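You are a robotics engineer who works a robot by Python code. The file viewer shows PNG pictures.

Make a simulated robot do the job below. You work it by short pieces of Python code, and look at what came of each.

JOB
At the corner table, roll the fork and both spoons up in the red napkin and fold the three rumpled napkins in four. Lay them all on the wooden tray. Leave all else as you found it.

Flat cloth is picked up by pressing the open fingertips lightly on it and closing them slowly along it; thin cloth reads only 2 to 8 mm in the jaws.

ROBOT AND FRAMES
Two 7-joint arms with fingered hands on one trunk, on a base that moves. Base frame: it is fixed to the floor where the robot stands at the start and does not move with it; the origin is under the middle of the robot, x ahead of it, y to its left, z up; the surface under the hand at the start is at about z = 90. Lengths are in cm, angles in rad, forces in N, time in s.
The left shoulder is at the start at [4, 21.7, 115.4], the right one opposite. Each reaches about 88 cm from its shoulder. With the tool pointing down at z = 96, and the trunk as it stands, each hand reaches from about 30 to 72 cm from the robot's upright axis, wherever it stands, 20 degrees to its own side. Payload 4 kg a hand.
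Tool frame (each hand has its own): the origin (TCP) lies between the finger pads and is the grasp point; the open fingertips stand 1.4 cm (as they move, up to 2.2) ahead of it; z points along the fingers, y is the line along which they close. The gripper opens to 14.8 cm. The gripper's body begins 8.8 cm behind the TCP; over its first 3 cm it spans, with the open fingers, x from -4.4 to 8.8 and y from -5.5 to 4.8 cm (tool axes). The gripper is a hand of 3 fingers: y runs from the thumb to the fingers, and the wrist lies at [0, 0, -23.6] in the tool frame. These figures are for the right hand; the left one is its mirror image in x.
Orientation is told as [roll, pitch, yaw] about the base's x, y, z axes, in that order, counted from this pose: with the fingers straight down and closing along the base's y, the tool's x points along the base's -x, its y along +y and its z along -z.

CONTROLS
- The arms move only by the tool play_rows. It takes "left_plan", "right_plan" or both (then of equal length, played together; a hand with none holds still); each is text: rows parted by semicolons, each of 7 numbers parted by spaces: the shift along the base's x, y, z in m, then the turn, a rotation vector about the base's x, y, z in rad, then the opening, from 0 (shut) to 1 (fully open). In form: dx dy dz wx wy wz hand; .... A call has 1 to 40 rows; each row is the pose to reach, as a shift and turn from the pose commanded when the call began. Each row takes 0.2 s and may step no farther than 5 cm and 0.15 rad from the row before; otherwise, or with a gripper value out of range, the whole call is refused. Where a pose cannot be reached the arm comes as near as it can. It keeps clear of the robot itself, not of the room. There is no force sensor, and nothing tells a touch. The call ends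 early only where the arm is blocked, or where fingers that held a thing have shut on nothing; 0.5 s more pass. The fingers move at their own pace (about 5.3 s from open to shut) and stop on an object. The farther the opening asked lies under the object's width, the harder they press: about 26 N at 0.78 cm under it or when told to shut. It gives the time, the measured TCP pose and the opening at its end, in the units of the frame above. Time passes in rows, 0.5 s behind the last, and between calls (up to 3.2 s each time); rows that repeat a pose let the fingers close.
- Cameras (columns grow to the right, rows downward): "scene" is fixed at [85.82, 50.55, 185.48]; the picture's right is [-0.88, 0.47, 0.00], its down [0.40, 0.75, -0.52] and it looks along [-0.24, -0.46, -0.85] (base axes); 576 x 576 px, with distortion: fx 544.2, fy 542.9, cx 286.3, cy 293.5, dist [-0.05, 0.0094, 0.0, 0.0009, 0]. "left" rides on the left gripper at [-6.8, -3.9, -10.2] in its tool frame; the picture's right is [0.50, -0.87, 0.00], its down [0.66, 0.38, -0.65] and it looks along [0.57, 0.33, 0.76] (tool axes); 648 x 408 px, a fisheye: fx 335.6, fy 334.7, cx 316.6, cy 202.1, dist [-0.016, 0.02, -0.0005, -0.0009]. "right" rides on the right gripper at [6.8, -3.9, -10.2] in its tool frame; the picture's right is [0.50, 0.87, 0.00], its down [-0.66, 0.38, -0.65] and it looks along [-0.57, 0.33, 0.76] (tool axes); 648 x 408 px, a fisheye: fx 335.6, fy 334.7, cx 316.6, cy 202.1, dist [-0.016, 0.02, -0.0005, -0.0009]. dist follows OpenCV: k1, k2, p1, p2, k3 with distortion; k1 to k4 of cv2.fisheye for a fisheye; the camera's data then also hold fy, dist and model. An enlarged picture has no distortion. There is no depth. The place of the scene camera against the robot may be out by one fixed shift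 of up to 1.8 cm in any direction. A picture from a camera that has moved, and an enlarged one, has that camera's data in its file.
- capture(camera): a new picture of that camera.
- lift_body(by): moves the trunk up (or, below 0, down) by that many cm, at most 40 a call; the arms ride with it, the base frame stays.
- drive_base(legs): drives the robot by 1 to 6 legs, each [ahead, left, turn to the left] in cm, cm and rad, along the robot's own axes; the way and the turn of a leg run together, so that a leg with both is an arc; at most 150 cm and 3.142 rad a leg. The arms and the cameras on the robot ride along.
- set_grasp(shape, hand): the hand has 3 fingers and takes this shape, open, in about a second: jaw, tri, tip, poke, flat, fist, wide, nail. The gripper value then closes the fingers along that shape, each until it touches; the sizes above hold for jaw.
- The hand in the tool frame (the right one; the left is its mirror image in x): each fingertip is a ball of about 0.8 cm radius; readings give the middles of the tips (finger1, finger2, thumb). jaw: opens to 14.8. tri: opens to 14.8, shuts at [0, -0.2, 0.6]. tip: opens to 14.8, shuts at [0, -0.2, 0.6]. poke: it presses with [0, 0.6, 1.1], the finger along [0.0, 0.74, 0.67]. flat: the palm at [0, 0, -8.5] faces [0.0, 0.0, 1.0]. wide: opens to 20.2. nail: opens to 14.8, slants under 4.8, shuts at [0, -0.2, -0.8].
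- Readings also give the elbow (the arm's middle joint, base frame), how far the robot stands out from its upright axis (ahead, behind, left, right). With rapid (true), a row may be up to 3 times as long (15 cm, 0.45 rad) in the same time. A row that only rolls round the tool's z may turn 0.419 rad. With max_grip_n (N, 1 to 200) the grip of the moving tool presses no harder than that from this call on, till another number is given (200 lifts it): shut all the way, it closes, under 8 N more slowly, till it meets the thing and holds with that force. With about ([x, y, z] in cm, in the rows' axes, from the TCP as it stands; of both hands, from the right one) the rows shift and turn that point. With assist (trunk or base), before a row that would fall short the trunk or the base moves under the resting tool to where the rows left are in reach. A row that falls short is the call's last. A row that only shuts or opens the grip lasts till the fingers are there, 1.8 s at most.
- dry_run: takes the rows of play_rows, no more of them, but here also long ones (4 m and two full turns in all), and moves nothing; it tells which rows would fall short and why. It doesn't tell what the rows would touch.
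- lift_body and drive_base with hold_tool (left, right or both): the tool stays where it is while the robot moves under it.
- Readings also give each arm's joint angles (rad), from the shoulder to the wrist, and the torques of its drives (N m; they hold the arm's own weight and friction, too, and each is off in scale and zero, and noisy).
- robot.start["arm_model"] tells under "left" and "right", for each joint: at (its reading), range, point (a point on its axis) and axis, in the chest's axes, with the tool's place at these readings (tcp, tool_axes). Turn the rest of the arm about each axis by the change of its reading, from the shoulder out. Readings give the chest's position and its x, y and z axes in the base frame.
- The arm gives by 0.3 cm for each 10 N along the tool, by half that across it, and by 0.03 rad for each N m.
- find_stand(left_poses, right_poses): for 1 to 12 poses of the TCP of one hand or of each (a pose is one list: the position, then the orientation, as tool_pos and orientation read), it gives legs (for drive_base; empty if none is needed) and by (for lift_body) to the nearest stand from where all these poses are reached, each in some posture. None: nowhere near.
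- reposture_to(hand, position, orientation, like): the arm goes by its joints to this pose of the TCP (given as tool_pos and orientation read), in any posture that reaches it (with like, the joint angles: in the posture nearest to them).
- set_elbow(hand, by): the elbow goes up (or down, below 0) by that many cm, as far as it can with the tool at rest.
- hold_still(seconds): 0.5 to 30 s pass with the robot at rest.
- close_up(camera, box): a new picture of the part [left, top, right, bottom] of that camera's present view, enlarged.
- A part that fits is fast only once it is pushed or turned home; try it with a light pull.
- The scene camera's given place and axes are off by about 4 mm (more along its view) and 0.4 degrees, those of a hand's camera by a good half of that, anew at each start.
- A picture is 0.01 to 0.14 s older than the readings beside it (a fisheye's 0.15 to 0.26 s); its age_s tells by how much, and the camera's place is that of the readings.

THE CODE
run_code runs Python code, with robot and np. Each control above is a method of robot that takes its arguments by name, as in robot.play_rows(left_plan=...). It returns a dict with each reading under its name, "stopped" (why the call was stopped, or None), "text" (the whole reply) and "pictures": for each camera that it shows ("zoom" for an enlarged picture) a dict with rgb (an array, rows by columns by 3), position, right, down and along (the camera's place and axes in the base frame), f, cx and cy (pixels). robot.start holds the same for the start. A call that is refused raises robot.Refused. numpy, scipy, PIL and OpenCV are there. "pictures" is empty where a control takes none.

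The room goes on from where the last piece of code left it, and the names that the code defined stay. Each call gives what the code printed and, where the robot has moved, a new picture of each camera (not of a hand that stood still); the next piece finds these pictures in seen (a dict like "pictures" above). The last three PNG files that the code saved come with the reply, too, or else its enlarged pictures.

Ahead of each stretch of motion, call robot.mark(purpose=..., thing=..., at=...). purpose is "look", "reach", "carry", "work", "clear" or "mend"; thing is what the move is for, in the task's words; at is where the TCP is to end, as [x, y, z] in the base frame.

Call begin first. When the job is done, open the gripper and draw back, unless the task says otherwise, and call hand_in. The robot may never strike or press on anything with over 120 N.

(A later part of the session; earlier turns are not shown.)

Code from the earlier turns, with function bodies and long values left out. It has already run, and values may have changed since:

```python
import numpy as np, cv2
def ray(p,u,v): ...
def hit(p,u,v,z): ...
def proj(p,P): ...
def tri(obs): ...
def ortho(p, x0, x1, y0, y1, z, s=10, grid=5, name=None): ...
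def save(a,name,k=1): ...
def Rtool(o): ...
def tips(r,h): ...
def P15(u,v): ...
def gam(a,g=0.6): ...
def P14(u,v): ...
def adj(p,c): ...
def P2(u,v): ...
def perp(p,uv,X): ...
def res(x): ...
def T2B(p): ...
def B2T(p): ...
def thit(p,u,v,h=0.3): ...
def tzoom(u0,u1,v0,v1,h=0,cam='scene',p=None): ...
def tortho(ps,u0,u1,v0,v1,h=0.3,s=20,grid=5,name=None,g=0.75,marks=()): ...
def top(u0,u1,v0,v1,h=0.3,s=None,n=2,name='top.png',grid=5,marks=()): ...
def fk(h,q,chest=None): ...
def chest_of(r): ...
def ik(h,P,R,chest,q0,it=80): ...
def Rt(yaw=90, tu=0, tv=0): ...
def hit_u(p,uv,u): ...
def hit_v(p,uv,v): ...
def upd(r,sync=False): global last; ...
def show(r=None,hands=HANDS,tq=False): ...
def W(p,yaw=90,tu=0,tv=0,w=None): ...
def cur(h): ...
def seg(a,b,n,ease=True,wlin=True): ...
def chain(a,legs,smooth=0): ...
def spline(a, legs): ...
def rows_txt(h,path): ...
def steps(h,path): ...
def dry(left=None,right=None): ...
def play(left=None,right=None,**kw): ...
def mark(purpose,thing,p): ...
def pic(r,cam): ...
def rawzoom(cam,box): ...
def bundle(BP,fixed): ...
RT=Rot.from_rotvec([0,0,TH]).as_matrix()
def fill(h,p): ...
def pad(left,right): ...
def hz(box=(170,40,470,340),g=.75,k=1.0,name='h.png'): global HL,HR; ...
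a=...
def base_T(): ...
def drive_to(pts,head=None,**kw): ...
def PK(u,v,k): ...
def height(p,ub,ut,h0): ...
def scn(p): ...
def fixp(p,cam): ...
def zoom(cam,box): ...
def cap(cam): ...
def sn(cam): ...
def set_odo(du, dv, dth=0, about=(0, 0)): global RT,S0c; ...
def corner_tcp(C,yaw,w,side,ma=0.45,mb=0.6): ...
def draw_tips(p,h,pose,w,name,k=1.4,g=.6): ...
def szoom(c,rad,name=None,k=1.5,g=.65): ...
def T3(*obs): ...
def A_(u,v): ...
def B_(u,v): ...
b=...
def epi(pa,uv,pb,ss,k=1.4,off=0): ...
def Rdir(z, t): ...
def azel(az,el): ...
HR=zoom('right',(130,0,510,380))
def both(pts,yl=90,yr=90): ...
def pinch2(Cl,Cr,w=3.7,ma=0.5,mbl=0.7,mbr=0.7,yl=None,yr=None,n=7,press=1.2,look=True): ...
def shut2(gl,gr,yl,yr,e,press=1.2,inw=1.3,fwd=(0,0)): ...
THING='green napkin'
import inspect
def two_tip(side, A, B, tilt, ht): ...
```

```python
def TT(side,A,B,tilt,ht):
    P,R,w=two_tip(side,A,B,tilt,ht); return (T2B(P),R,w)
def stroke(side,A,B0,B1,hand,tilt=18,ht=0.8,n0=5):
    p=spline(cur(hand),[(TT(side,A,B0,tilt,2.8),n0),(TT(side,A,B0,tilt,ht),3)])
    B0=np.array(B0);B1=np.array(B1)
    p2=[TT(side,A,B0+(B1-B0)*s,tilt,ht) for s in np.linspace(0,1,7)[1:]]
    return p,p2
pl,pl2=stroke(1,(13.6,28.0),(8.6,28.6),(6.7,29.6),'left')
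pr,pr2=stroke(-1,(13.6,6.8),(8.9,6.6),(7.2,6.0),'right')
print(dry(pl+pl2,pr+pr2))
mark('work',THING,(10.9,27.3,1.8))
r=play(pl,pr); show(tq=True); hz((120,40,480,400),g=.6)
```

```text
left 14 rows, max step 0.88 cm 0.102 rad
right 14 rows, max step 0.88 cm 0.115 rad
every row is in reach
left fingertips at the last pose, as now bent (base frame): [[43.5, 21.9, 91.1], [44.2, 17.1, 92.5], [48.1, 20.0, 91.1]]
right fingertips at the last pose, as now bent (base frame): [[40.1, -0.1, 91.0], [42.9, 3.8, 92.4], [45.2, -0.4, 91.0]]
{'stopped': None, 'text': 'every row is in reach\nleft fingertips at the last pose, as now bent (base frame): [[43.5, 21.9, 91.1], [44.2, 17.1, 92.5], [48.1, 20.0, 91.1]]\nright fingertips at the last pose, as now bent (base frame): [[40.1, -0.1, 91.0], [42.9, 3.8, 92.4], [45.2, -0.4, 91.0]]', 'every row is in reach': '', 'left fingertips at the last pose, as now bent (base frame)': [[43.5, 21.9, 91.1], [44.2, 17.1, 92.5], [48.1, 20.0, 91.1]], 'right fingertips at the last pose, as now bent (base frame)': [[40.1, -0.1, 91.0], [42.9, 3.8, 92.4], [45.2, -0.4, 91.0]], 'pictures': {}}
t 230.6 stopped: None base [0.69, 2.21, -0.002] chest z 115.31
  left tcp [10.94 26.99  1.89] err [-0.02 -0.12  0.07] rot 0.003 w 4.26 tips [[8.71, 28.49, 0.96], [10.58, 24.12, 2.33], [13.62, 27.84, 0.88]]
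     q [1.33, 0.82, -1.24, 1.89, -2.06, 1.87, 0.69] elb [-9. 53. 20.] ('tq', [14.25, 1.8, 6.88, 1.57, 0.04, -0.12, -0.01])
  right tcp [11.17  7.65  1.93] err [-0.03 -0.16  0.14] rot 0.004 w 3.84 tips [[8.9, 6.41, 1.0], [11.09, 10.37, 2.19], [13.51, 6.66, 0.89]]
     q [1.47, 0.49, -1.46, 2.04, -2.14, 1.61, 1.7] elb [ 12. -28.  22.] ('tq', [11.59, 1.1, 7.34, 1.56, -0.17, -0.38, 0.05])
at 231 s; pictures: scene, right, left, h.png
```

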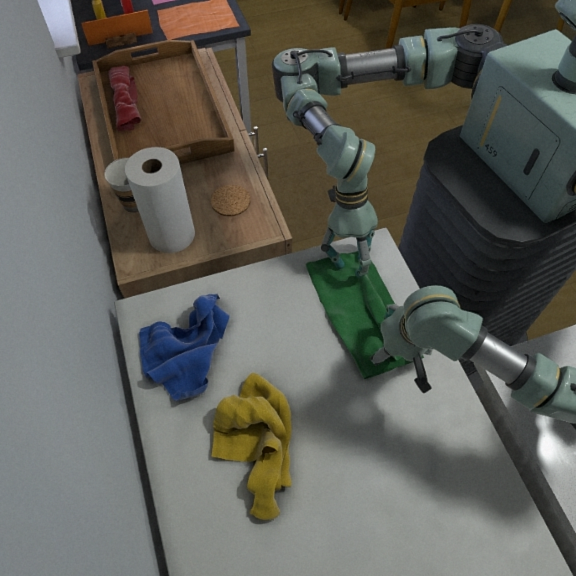

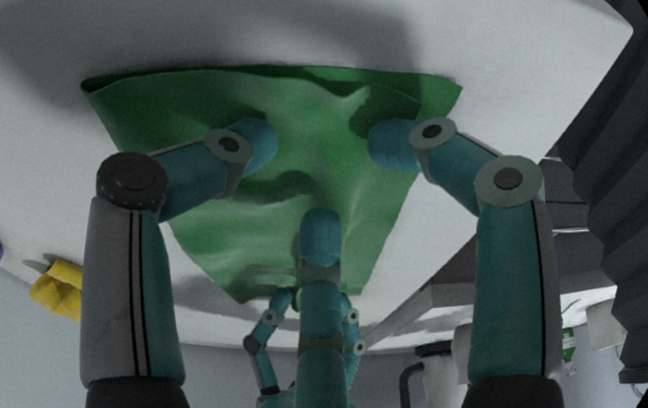

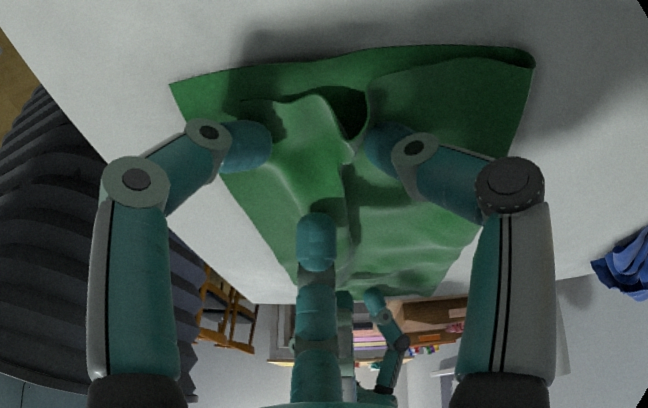

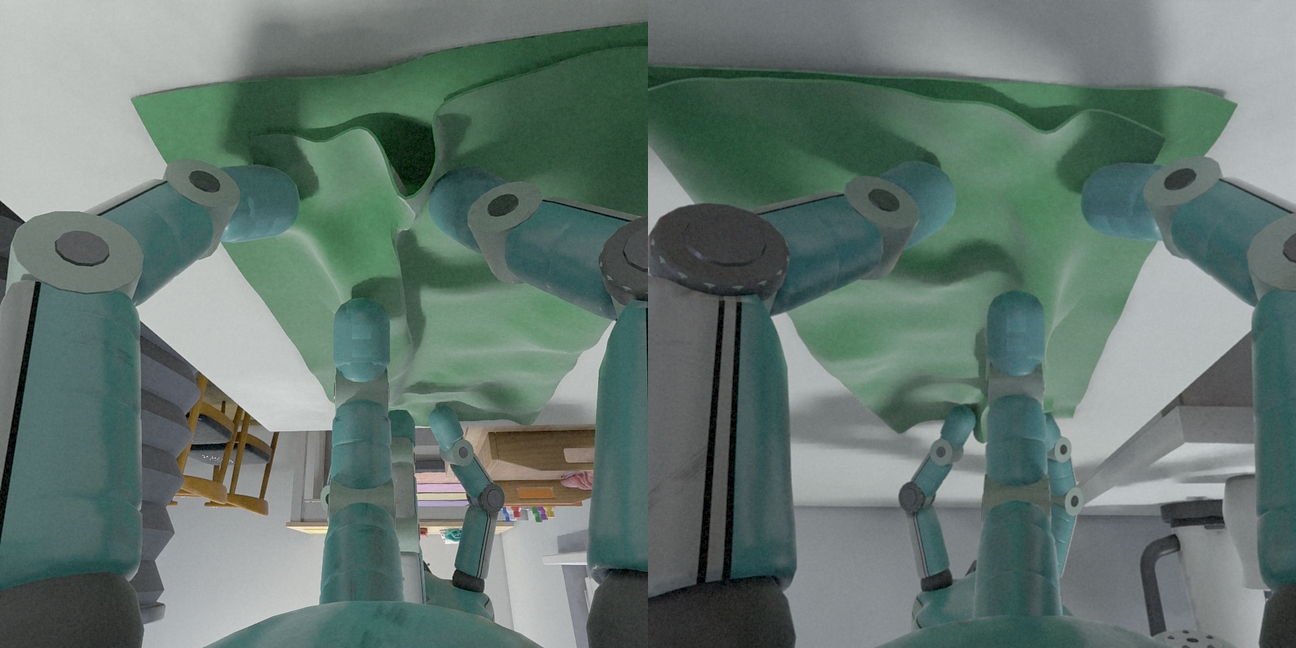

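```python
r=play(pl2,pr2); show(tq=True); hz((120,40,480,400),g=.6)
```

```text
t 233.2 stopped: None base [0.69, 2.21, -0.002] chest z 115.31
  left tcp [ 9.72 26.98  2.13] err [-0.04 -0.1   0.13] rot 0.006 w 6.6 tips [[6.52, 29.68, 0.86], [8.83, 23.01, 2.78], [13.62, 27.94, 0.94]]
     q [1.35, 0.83, -1.27, 1.9, -2.03, 1.89, 0.59] elb [-9. 53. 20.] ('tq', [13.74, 0.94, 6.46, 1.45, -0.1, -0.27, -0.06])
  right tcp [10.21  7.81  1.97] err [ 0.   -0.17  0.02] rot 0.006 w 4.68 tips [[7.89, 6.37, 1.02], [9.84, 10.51, 2.34], [12.99, 6.82, 1.03]]
     q [1.47, 0.48, -1.47, 2.05, -2.12, 1.61, 1.64] elb [ 12. -27.  22.] ('tq', [12.27, 0.12, 9.09, 0.62, -0.23, -0.5, -0.07])
at 233 s; pictures: scene, right, left, h.png
```

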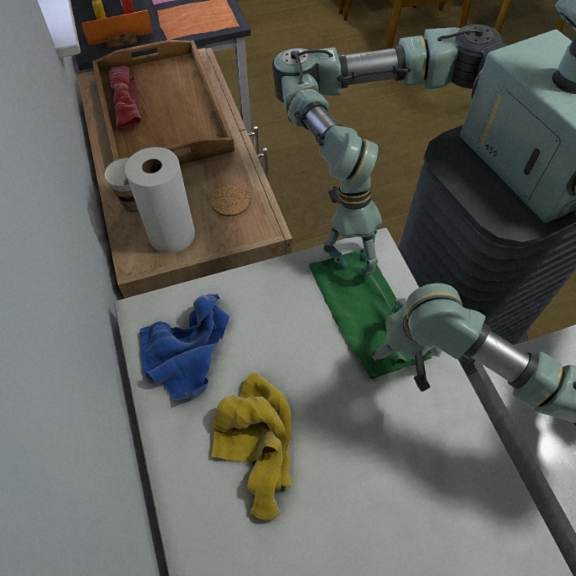

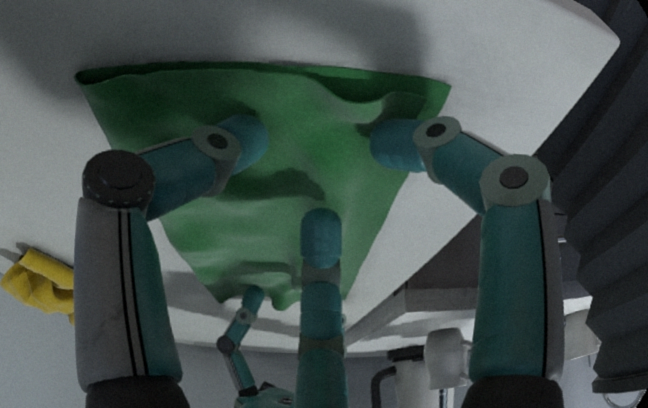

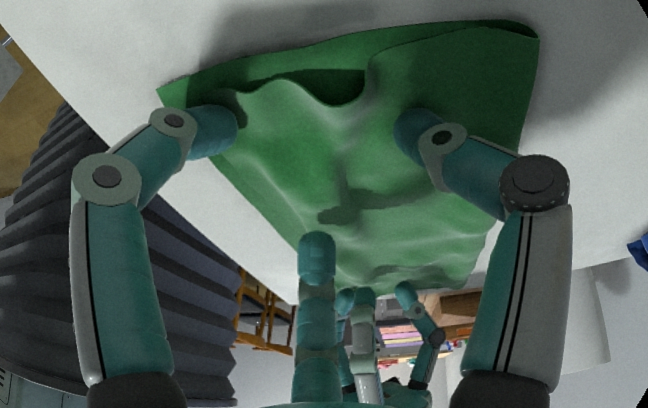

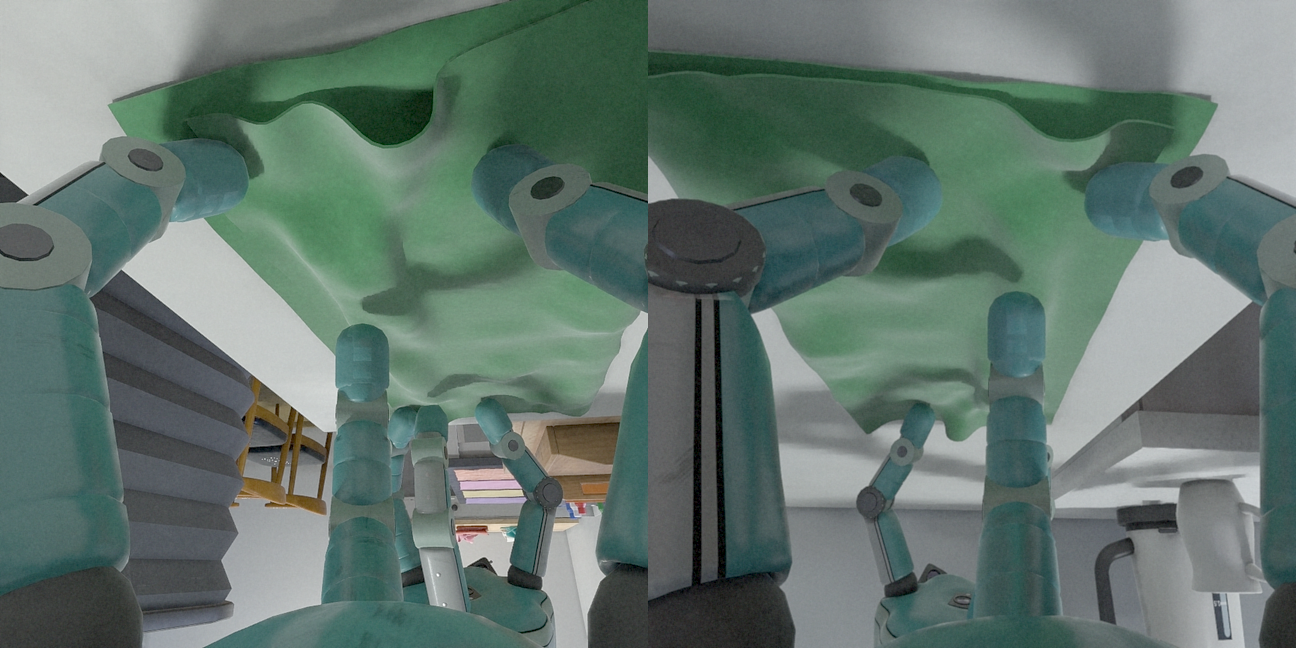

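```python
def up(hand,dh,w=None):
    p,R,w0=cur(hand); return (p+np.array([0,0,dh]),R,w0 if w is None else w)
def ff(C,w,tilt,ht,yaw=90):
    # pose with the two finger tips' midpoint at (u,v,ht), thumb raised by the tilt
    a=np.radians(yaw-90); n=np.array([np.cos(a),np.sin(a),0]); t=np.radians(tilt); Z=np.array([0,0,1.])
    m=n*np.cos(t)+Z*np.sin(t); z=n*np.sin(t)-Z*np.cos(t); rho=0.8+w/2
    P=np.array([C[0],C[1],ht])+m*rho/2-0.6*z
    return (T2B(P),Rdir(z,m),w)
pl=spline(cur('left'),[(up('left',2.5),2),(W((8,34,20),90,0,0,4),8)])
pr=spline(cur('right'),[(up('right',2.5,4.9),2),(ff((12.3,17.6),5.3,15,4.0),8)])
d_=dry(pl,pr)
mark('reach',THING,(13.5,17.6,1.7))
r=play(pl,pr); show(); top(2,24,1,34,0.5,n=3,name='top.png',grid=2)
```

```text
left 10 rows, max step 2.86 cm 0.054 rad
right 10 rows, max step 2.21 cm 0.077 rad
every row is in reach
left fingertips at the last pose, as now bent (base frame): [[43.2, 30.9, 109.5], [42.2, 23.8, 109.5], [48.8, 26.3, 109.5]]
right fingertips at the last pose, as now bent (base frame): [[46.2, 7.6, 94.3], [47.0, 12.3, 94.3], [50.9, 9.3, 95.5]]
t 236.0 stopped: None base [0.69, 2.21, -0.002] chest z 115.28
  left tcp [ 8.07 33.88 20.03] err [ 0.07 -0.12  0.03] rot 0.005 w 3.99 tips [[6.64, 36.24, 19.43], [6.64, 31.54, 19.37], [10.86, 33.88, 19.35]]
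     q [1.95, 0.84, -1.48, 1.87, -2.07, 2.33, 0.06] elb [-11.  53.  35.] 
  right tcp [13.84 17.47  5.04] err [ 0.03 -0.13  0.01] rot 0.006 w 5.22 tips [[12.35, 14.55, 4.05], [12.37, 20.44, 4.04], [17.43, 17.39, 5.42]]
     q [1.77, 0.01, -1.72, 1.7, -2.2, 1.78, 1.31] elb [ 11. -10.  32.]
at 236 s; pictures: scene, right, left, top.png
```

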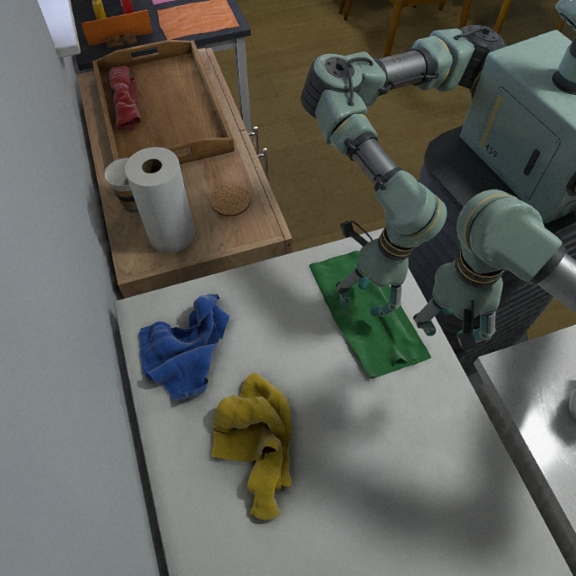

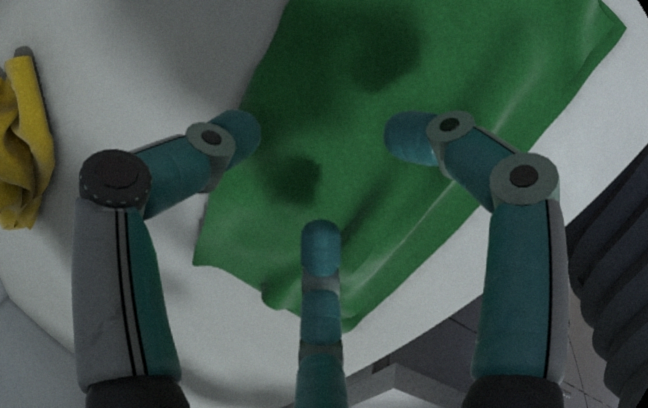

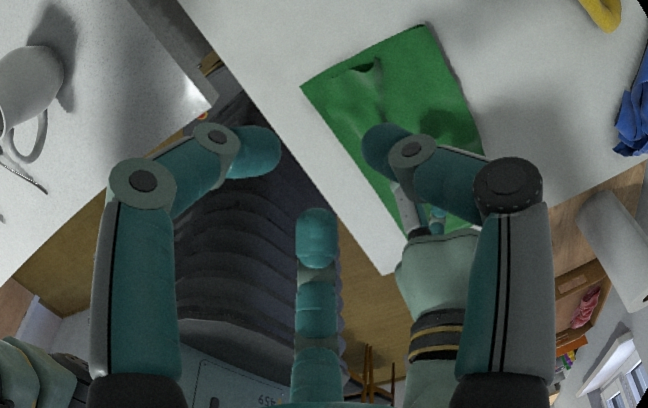

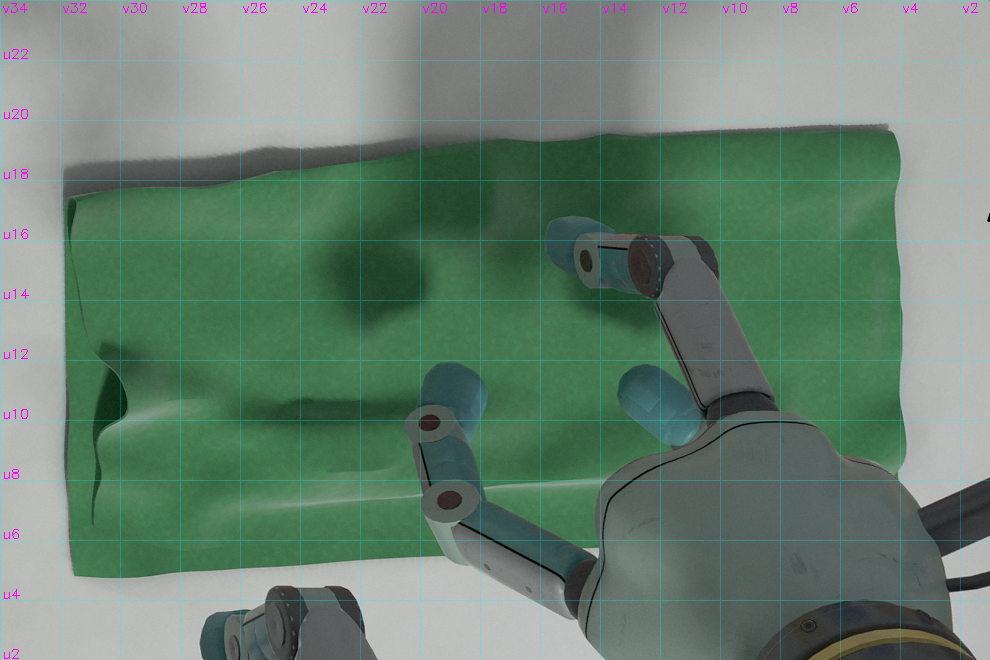

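```python
Cg=(12.2,17.95)
pr=seg(cur('right'),ff(Cg,5.3,15,0.72,91),4)
r=play(right=pr); show(('right',),tq=True)
a=cur('right'); b=ff(Cg,0,15,0.72,91)
pr=[(a[0]+(b[0]-a[0])*s,b[1],0) for s in np.linspace(0,1,10)[1:]]
r=play(right=pr+[pr[-1]]*2,max_grip_n=7); show(('right',),tq=True)
HR=zoom('right',(140,10,500,370)); save(gam(HR['rgb'],.6),'h.png',1.0)
szoom((12,17,2),17,name='s.png')
```

```text
Traceback (most recent call last):
  File "code90", line 3, in <module>
    r=play(right=pr); show(('right',),tq=True)
                      ~~~~^^^^^^^^^^^^^^^^^^^^
TypeError: tuple indices must be integers or slices, not str
at 237 s; pictures: scene, right
```

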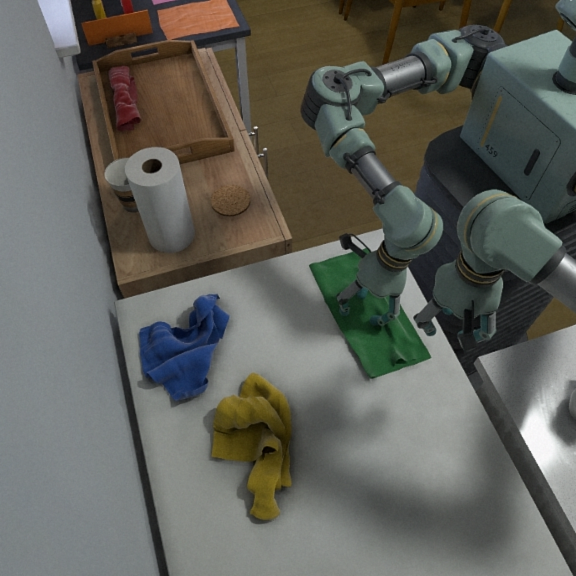

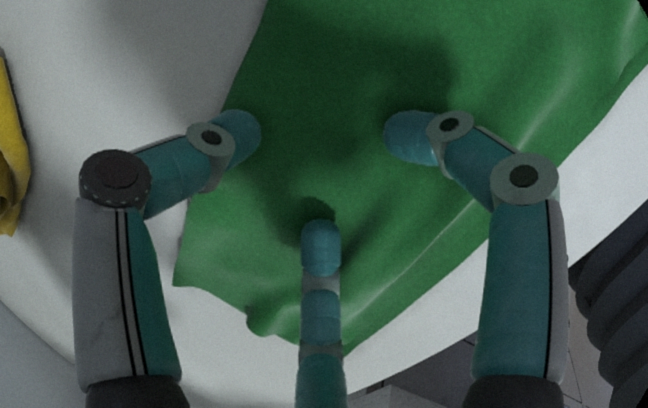

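```python
show(hands=('right',),tq=True)
a=cur('right'); b=ff(Cg,0,15,0.72,91)
pr=[(a[0]+(b[0]-a[0])*s,b[1],0) for s in np.linspace(0,1,10)[1:]]
r=play(right=pr+[pr[-1]]*2,max_grip_n=7); show(hands=('right',),tq=True)
HR=zoom('right',(140,10,500,370)); save(gam(HR['rgb'],.6),'h.png',1.0)
szoom((12,17,2),17,name='s.png')
```

```text
t 237.2 stopped: None base [0.69, 2.21, -0.002] chest z 115.28
  right tcp [13.71 17.84  1.92] err [ 0.   -0.13  0.17] rot 0.003 w 5.22 tips [[12.28, 14.89, 0.94], [12.18, 20.78, 0.91], [17.3, 17.84, 2.3]]
     q [1.72, -0.0, -1.75, 1.7, -2.24, 1.74, 1.33] elb [ 11. -10.  30.] ('tq', [12.06, 1.08, 7.34, -0.83, -0.43, -0.32, -0.04])
t 239.9 stopped: None base [0.69, 2.21, -0.002] chest z 115.28
  right tcp [12.47 17.92  1.63] err [ 0.04 -0.04  0.23] rot 0.003 w 0.0 tips [[12.19, 16.82, 0.9], [12.34, 18.52, 0.81], [13.41, 17.99, 1.15]]
     q [1.71, -0.01, -1.75, 1.73, -2.25, 1.74, 1.37] elb [11. -9. 30.] ('tq', [10.65, 1.56, 6.62, -0.48, -0.25, -0.21, 0.02])
at 240 s; pictures: scene, right, h.png, s.png
```

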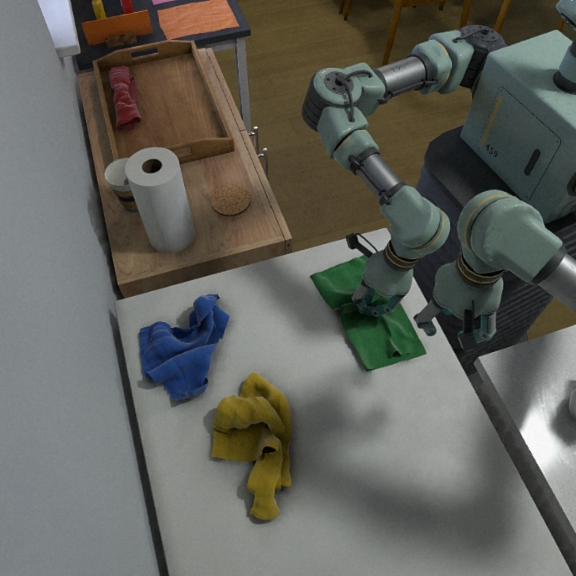

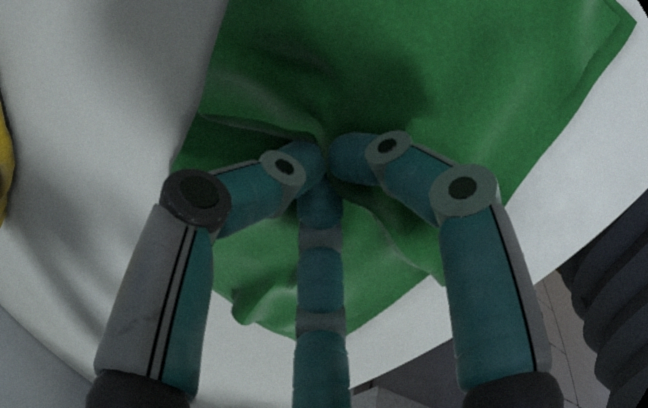

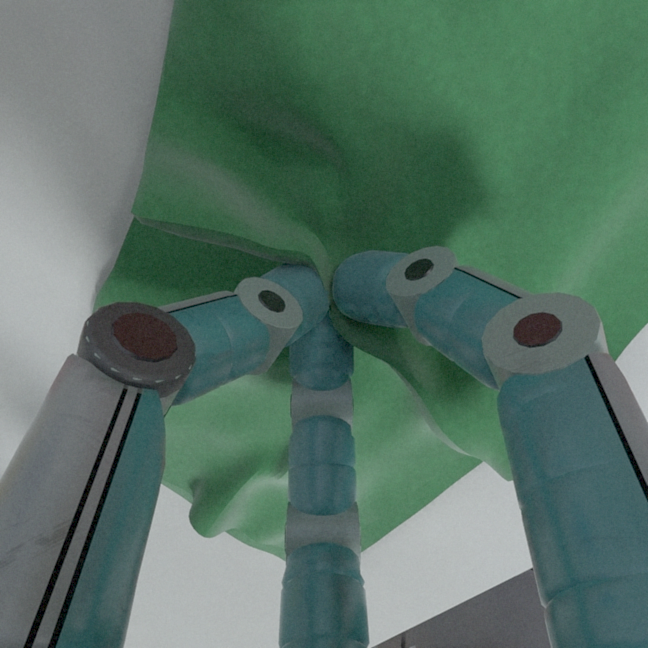

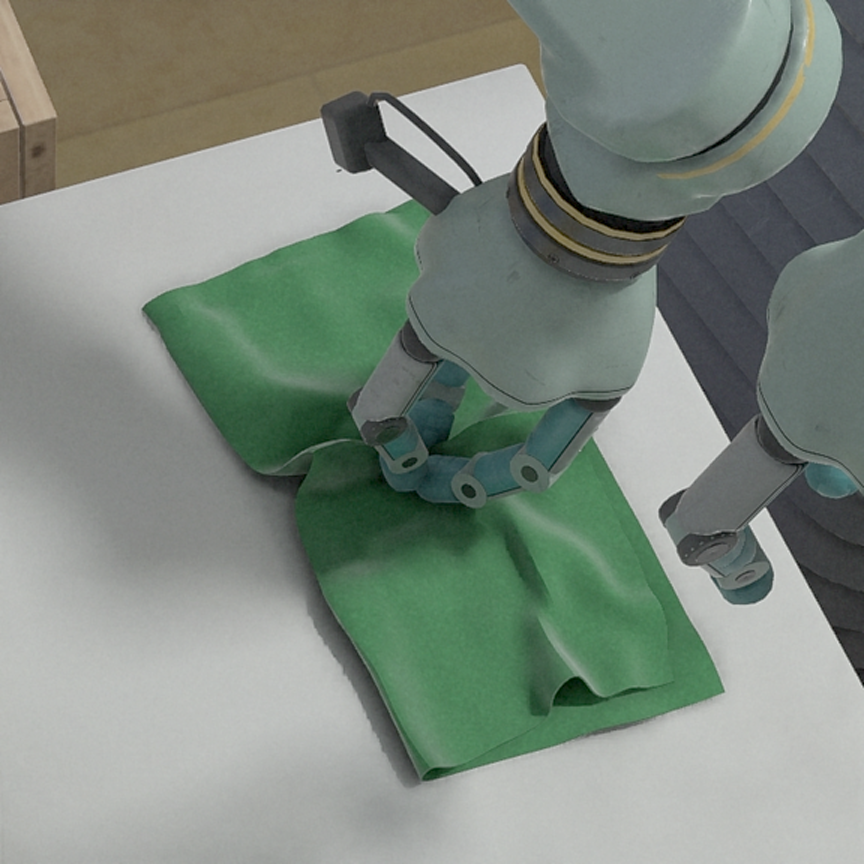

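```python
mark('work',THING,(12.5,17.9,19))
pr=spline(cur('right'),[(ff(Cg,0,15,4,91),4),(ff((12.2,17.0),0,15,18,91),8)])
r=play(right=pr); show(hands=('right',))
HR=zoom('right',(100,0,540,408)); HL=zoom('left',(220,60,560,400)); save(gam(np.hstack([HR['rgb'][:612],HL['rgb'][:612]]),.6),'h.png',1.0) if HR['rgb'].shape[0]>=612 and HL['rgb'].shape[0]>=612 else (save(gam(HR['rgb'],.6),'hr.png',1.0),save(gam(HL['rgb'],.6),'hl.png',1.0))
szoom((12,17,10),17,name='s.png')
```

```text
t 243.4 stopped: None base [0.69, 2.21, -0.002] chest z 115.28
  right tcp [12.4  16.88 18.71] err [-0.03 -0.12  0.03] rot 0.002 w 0.0 tips [[12.11, 15.78, 17.98], [12.31, 17.4, 18.01], [13.13, 16.86, 18.18]]
     q [2.03, 0.03, -1.59, 1.64, -2.0, 1.92, 1.12] elb [  8. -11.  41.]
at 245 s; pictures: scene, right, h.png, s.png
```

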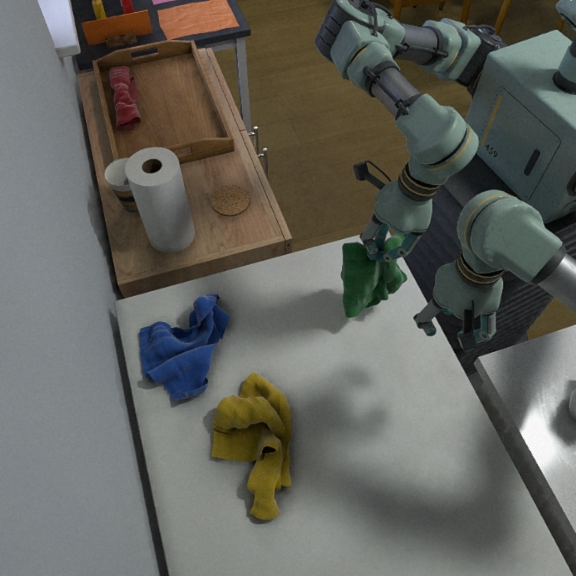

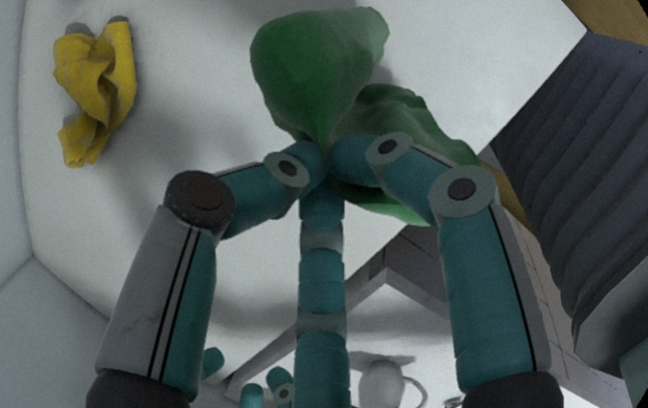

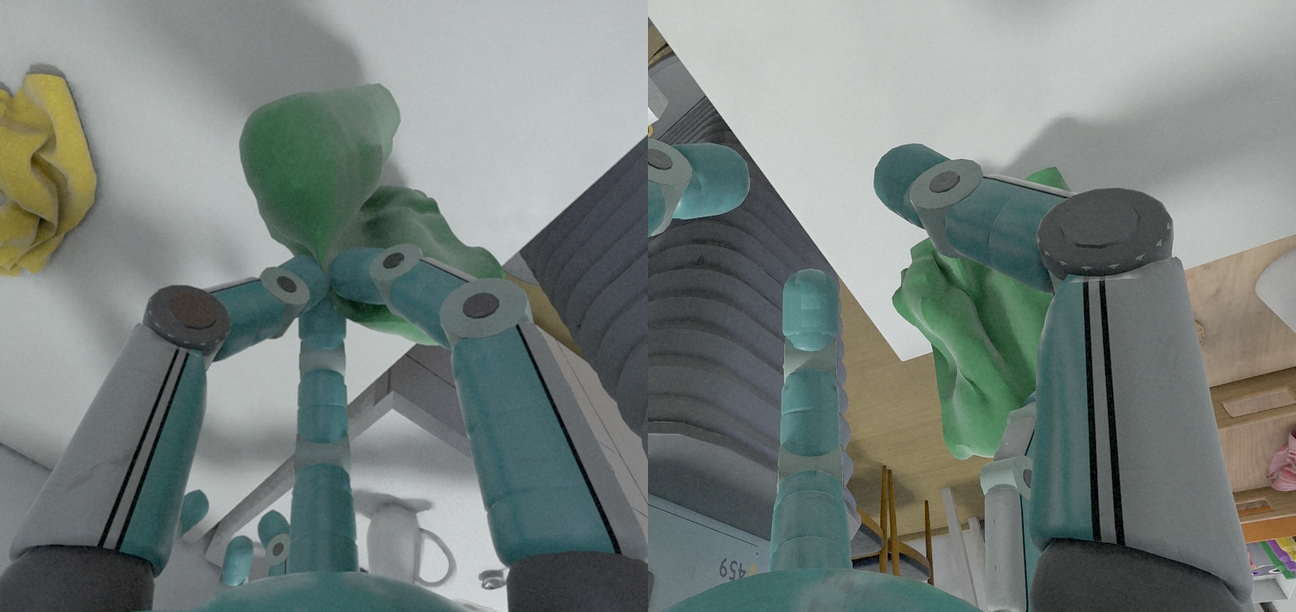

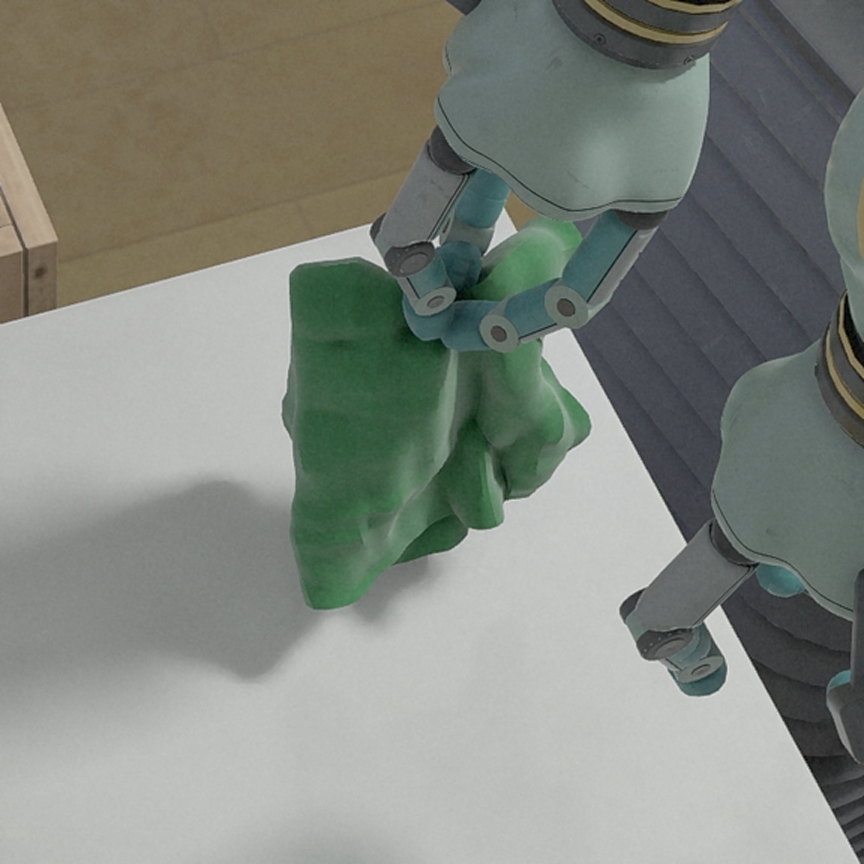

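```python
mark('carry',THING,(32,-75,-7))
r=drive_to([(-30,-19),(-19,-42)]); show()
szoom((35,-75,-5),35,name='s.png')
```

```text
[[-1.89, -21.39, 0.0], [7.24, -24.44, 0.0]] (array([-18.46951885, -42.28259421]), -0.003)
t 248.6 stopped: None base [6.43, -44.0, -0.003] chest z 115.28
  left tcp [ 20.7  -10.99  20.05] err [0. 0. 0.] rot 0.0 w 3.99 tips [[19.29, -8.61, 19.47], [19.25, -13.31, 19.38], [23.49, -11.01, 19.37]]
     q [1.95, 0.84, -1.48, 1.87, -2.08, 2.34, 0.06] elb [ 2.  8. 35.] 
  right tcp [ 25.06 -27.97  18.69] err [0. 0. 0.] rot 0.0 w 0.0 tips [[24.76, -29.06, 17.95], [24.97, -27.44, 18.0], [25.79, -27.99, 18.16]]
     q [2.03, 0.03, -1.59, 1.64, -2.0, 1.92, 1.12] elb [ 21. -56.  41.]
at 249 s; pictures: scene, right, left, s.png
```

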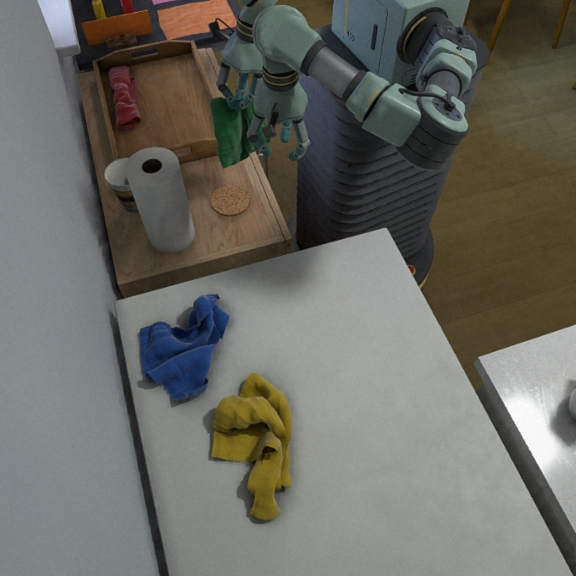

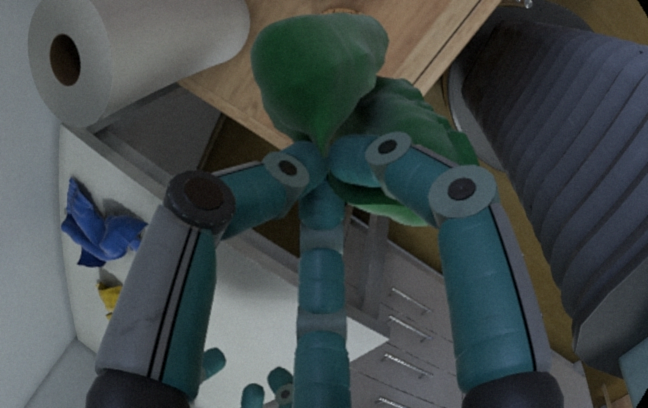

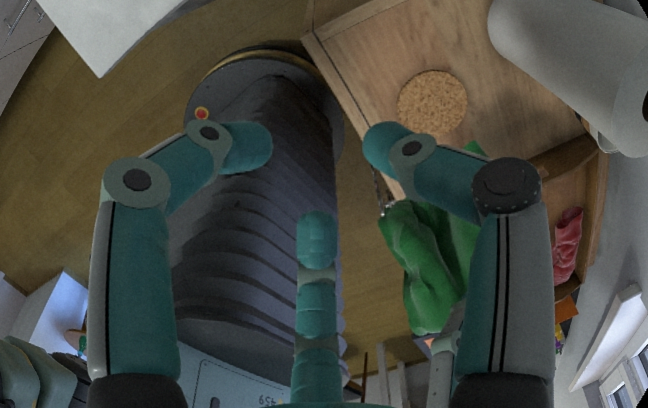

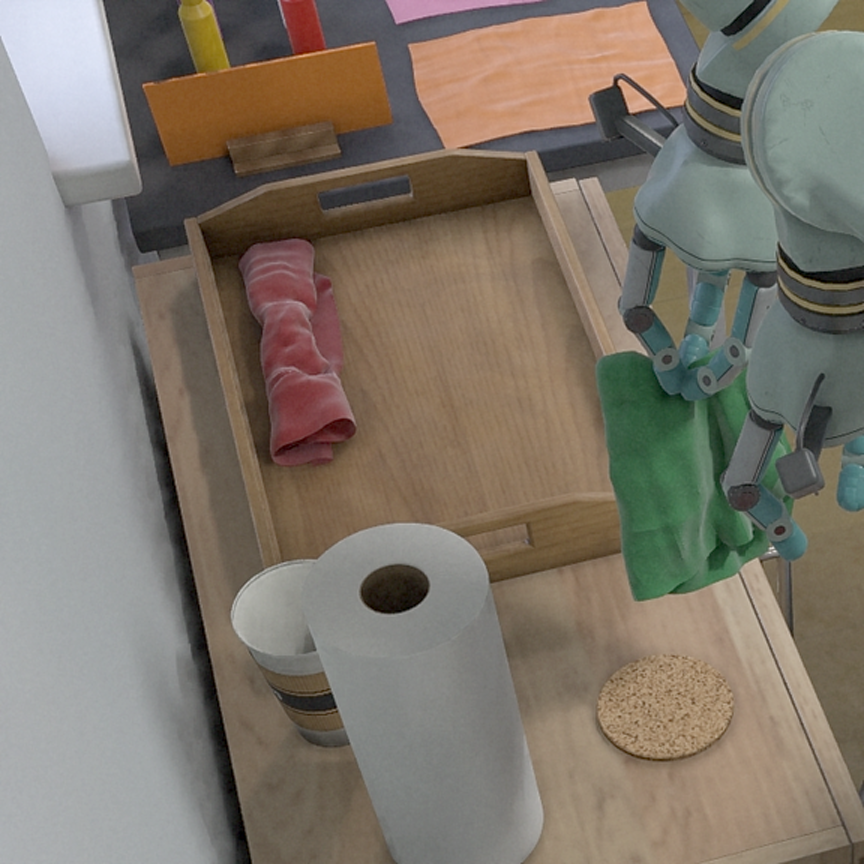

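```python
def Wt(p,yaw=90,tu=0,tv=0,w=0):
    # as W, but p is the middle of the fingertips
    P,R,w=W(p,yaw,tu,tv,w); return (P-0.6*R[:,2],R,w)
x=W((0,0,0),118,5,-40,0); print(RT.T@x[1])
pr=spline(cur('right'),[(Wt((31,-60,16),104,10,0),9),(Wt((32.3,-86,13.5),116,6,0),7),(Wt((32.3,-95.5,10.5),118,5,0),4),(Wt((32.3,-96,7.5),118,5,0),3)])
pr2=spline(pr[-1],[(Wt((32.3,-90,4.5),118,5,-8),4),(Wt((32.3,-84,0),118,5,-20),4),(Wt((32.3,-79,-4.5),118,5,-33),4),(Wt((32.3,-75,-7.1),118,5,-40),5)])
d_=dry(None,pr+pr2)
```

```text
[[ 0.44195169 -0.89344265  0.08024304]
 [-0.66278858 -0.38551114 -0.64194428]
 [ 0.60447498  0.23052419 -0.76254088]]
right 40 rows, max step 4.02 cm 0.057 rad
every row is in reach
right fingertips at the last pose, as now bent (base frame): [[51.1, -85.3, 83.8], [50.8, -84.1, 82.7], [51.8, -84.3, 82.8]]
at 251 s; pictures: scene
```

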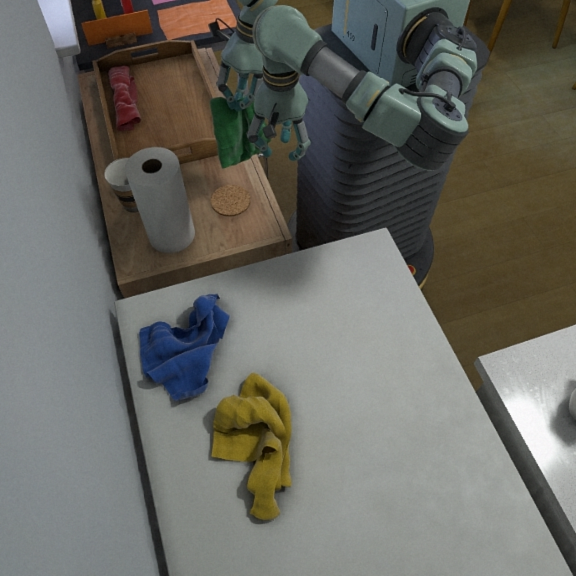

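```python
r=play(right=pr); show(hands=('right',))
szoom((33,-90,0),18,name='s.png')
HR=zoom('right',(100,0,540,408)); save(gam(HR['rgb'],.6),'hr.png',1.0)
```

```text
t 257.0 stopped: None base [6.42, -44.0, -0.003] chest z 115.28
  right tcp [ 32.15 -95.99   8.06] err [-0.09  0.01 -0.04] rot 0.004 w 0.0 tips [[32.14, -97.2, 7.45], [31.74, -95.66, 7.37], [32.73, -95.76, 7.41]]
     q [2.17, 1.41, -2.07, 1.42, -2.13, 1.92, -0.96] elb [  2. -97.  29.]
at 257 s; pictures: scene, right, s.png, hr.png
```

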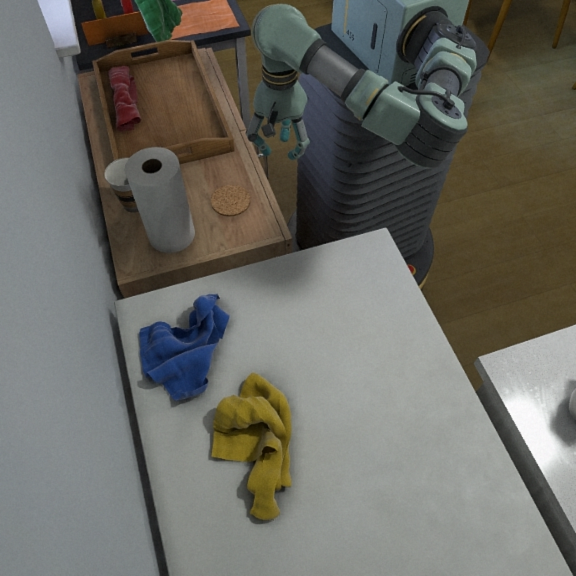

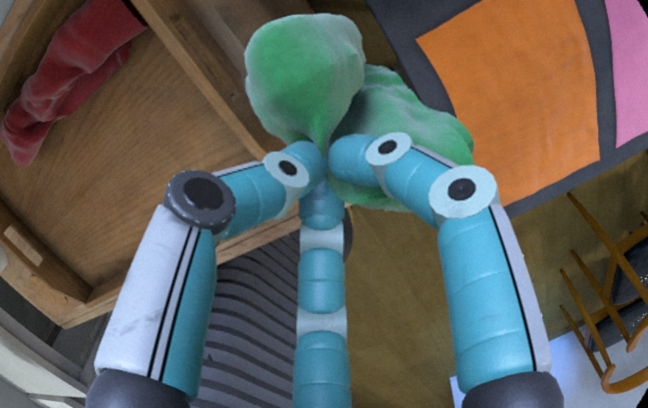

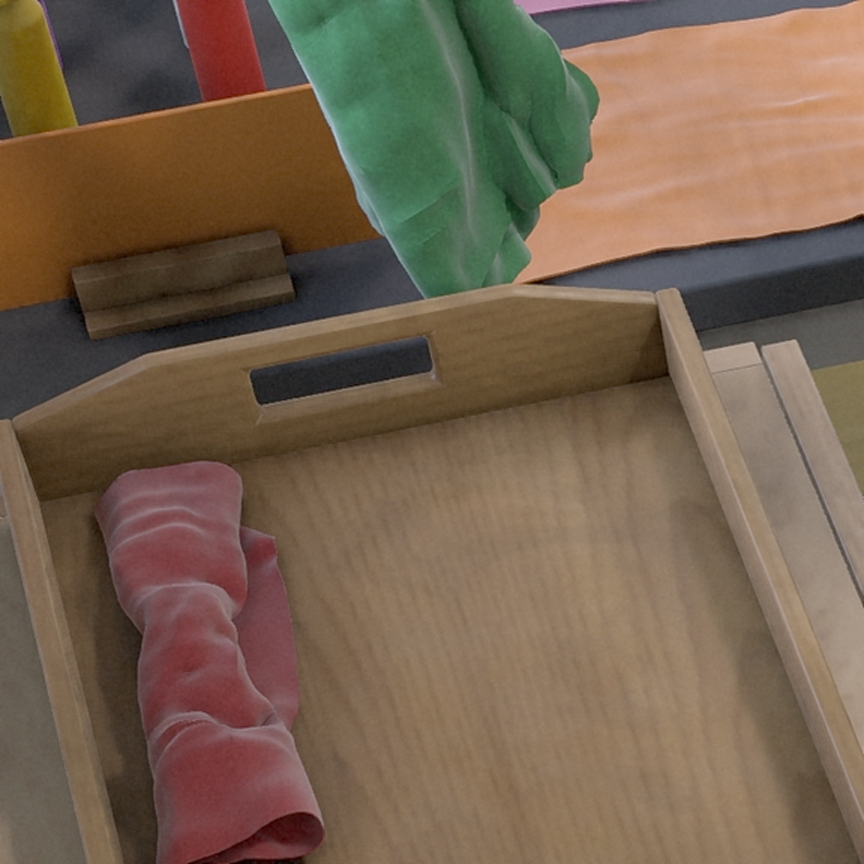

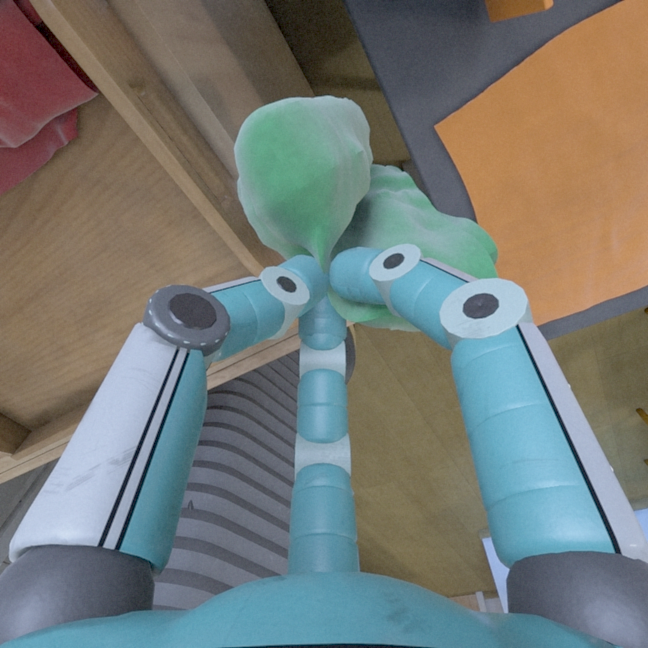

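```python
pr2=spline(cur('right'),[(Wt((33,-90,4.0),118,5,-8),4),(Wt((33.2,-84,-0.5),118,5,-20),4),(Wt((33,-79,-4.5),118,5,-33),4),(Wt((32.8,-75.5,-6.8),118,5,-40),5)])
r=play(right=pr2); show(hands=('right',),tq=True)
szoom((33,-80,-6),16,name='s.png')
HR=zoom('right',(100,0,540,408)); save(gam(HR['rgb'],.7),'hr.png',1.0)
```

```text
t 261.5 stopped: None base [6.42, -44.0, -0.003] chest z 115.27
  right tcp [ 32.65 -74.98  -6.31] err [-0.1   0.14  0.03] rot 0.004 w 0.0 tips [[32.61, -76.3, -6.01], [32.24, -75.15, -7.06], [33.23, -75.22, -6.96]]
     q [1.74, 0.72, -2.29, 1.85, -2.54, 1.96, 0.22] elb [ 20. -81.  28.] ('tq', [11.54, -0.77, 6.34, 0.13, -0.61, 0.1, -0.01])
at 262 s; pictures: scene, right, s.png, hr.png
```

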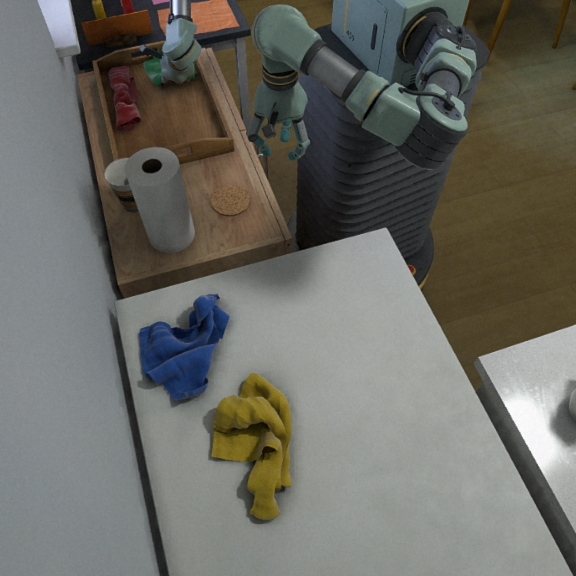

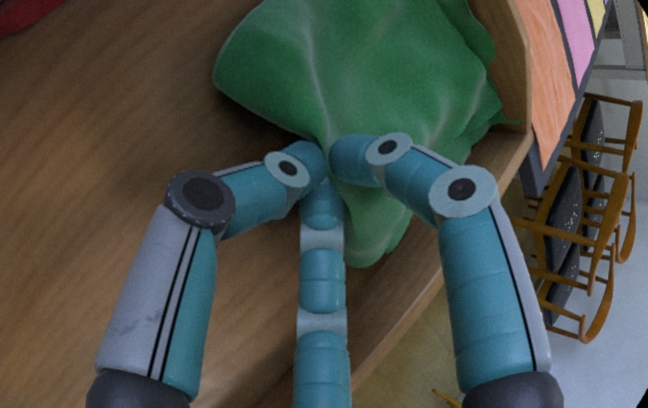

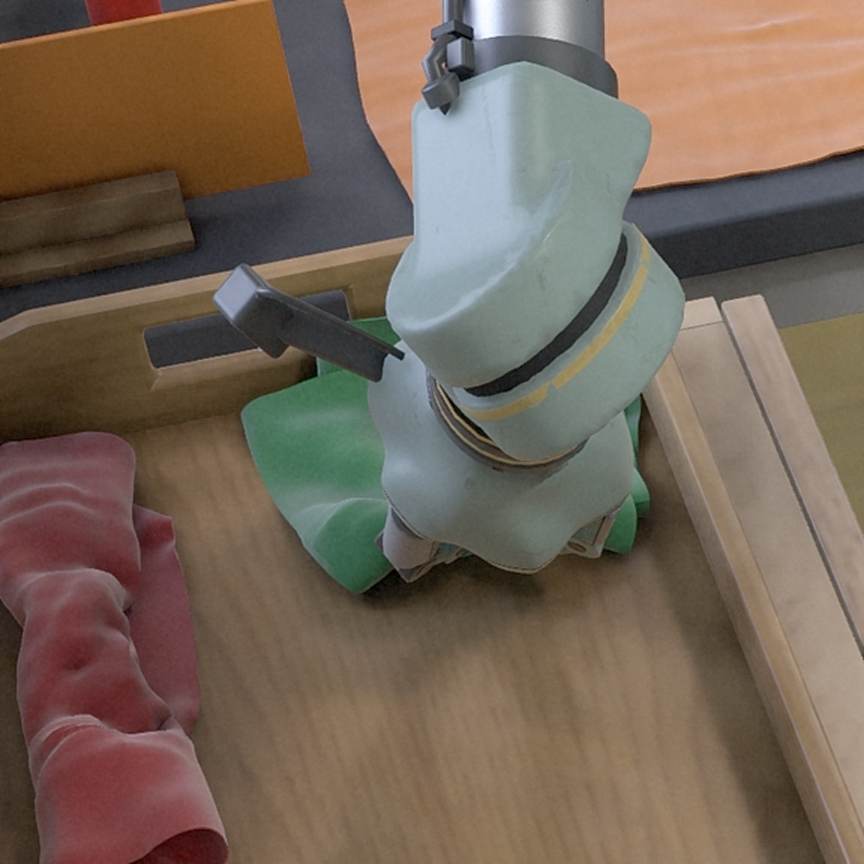

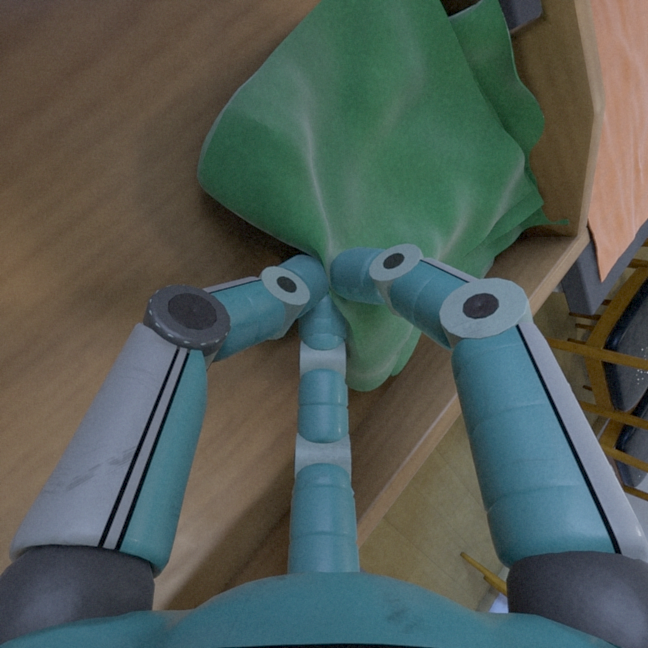

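```python
pr=seg(cur('right'),Wt((33.0,-72.0,-7.1),118,5,-40),6)
r=play(right=pr); show(hands=('right',),tq=True)
szoom((33,-80,-6),16,name='s.png')
HR=zoom('right',(160,0,560,400)); save(gam(HR['rgb'],.7),'hr.png',1.3)
```

```text
t 263.1 stopped: None base [6.42, -44.0, -0.003] chest z 115.27
  right tcp [ 32.85 -71.56  -6.68] err [-0.1   0.05 -0.04] rot 0.004 w 0.0 tips [[32.8, -72.88, -6.38], [32.44, -71.73, -7.43], [33.43, -71.81, -7.33]]
     q [1.71, 0.64, -2.26, 1.82, -2.51, 1.99, 0.25] elb [ 22. -78.  28.] ('tq', [12.07, -1.15, 6.81, -0.47, -0.35, 0.35, 0.02])
at 263 s; pictures: scene, right, s.png, hr.png
```

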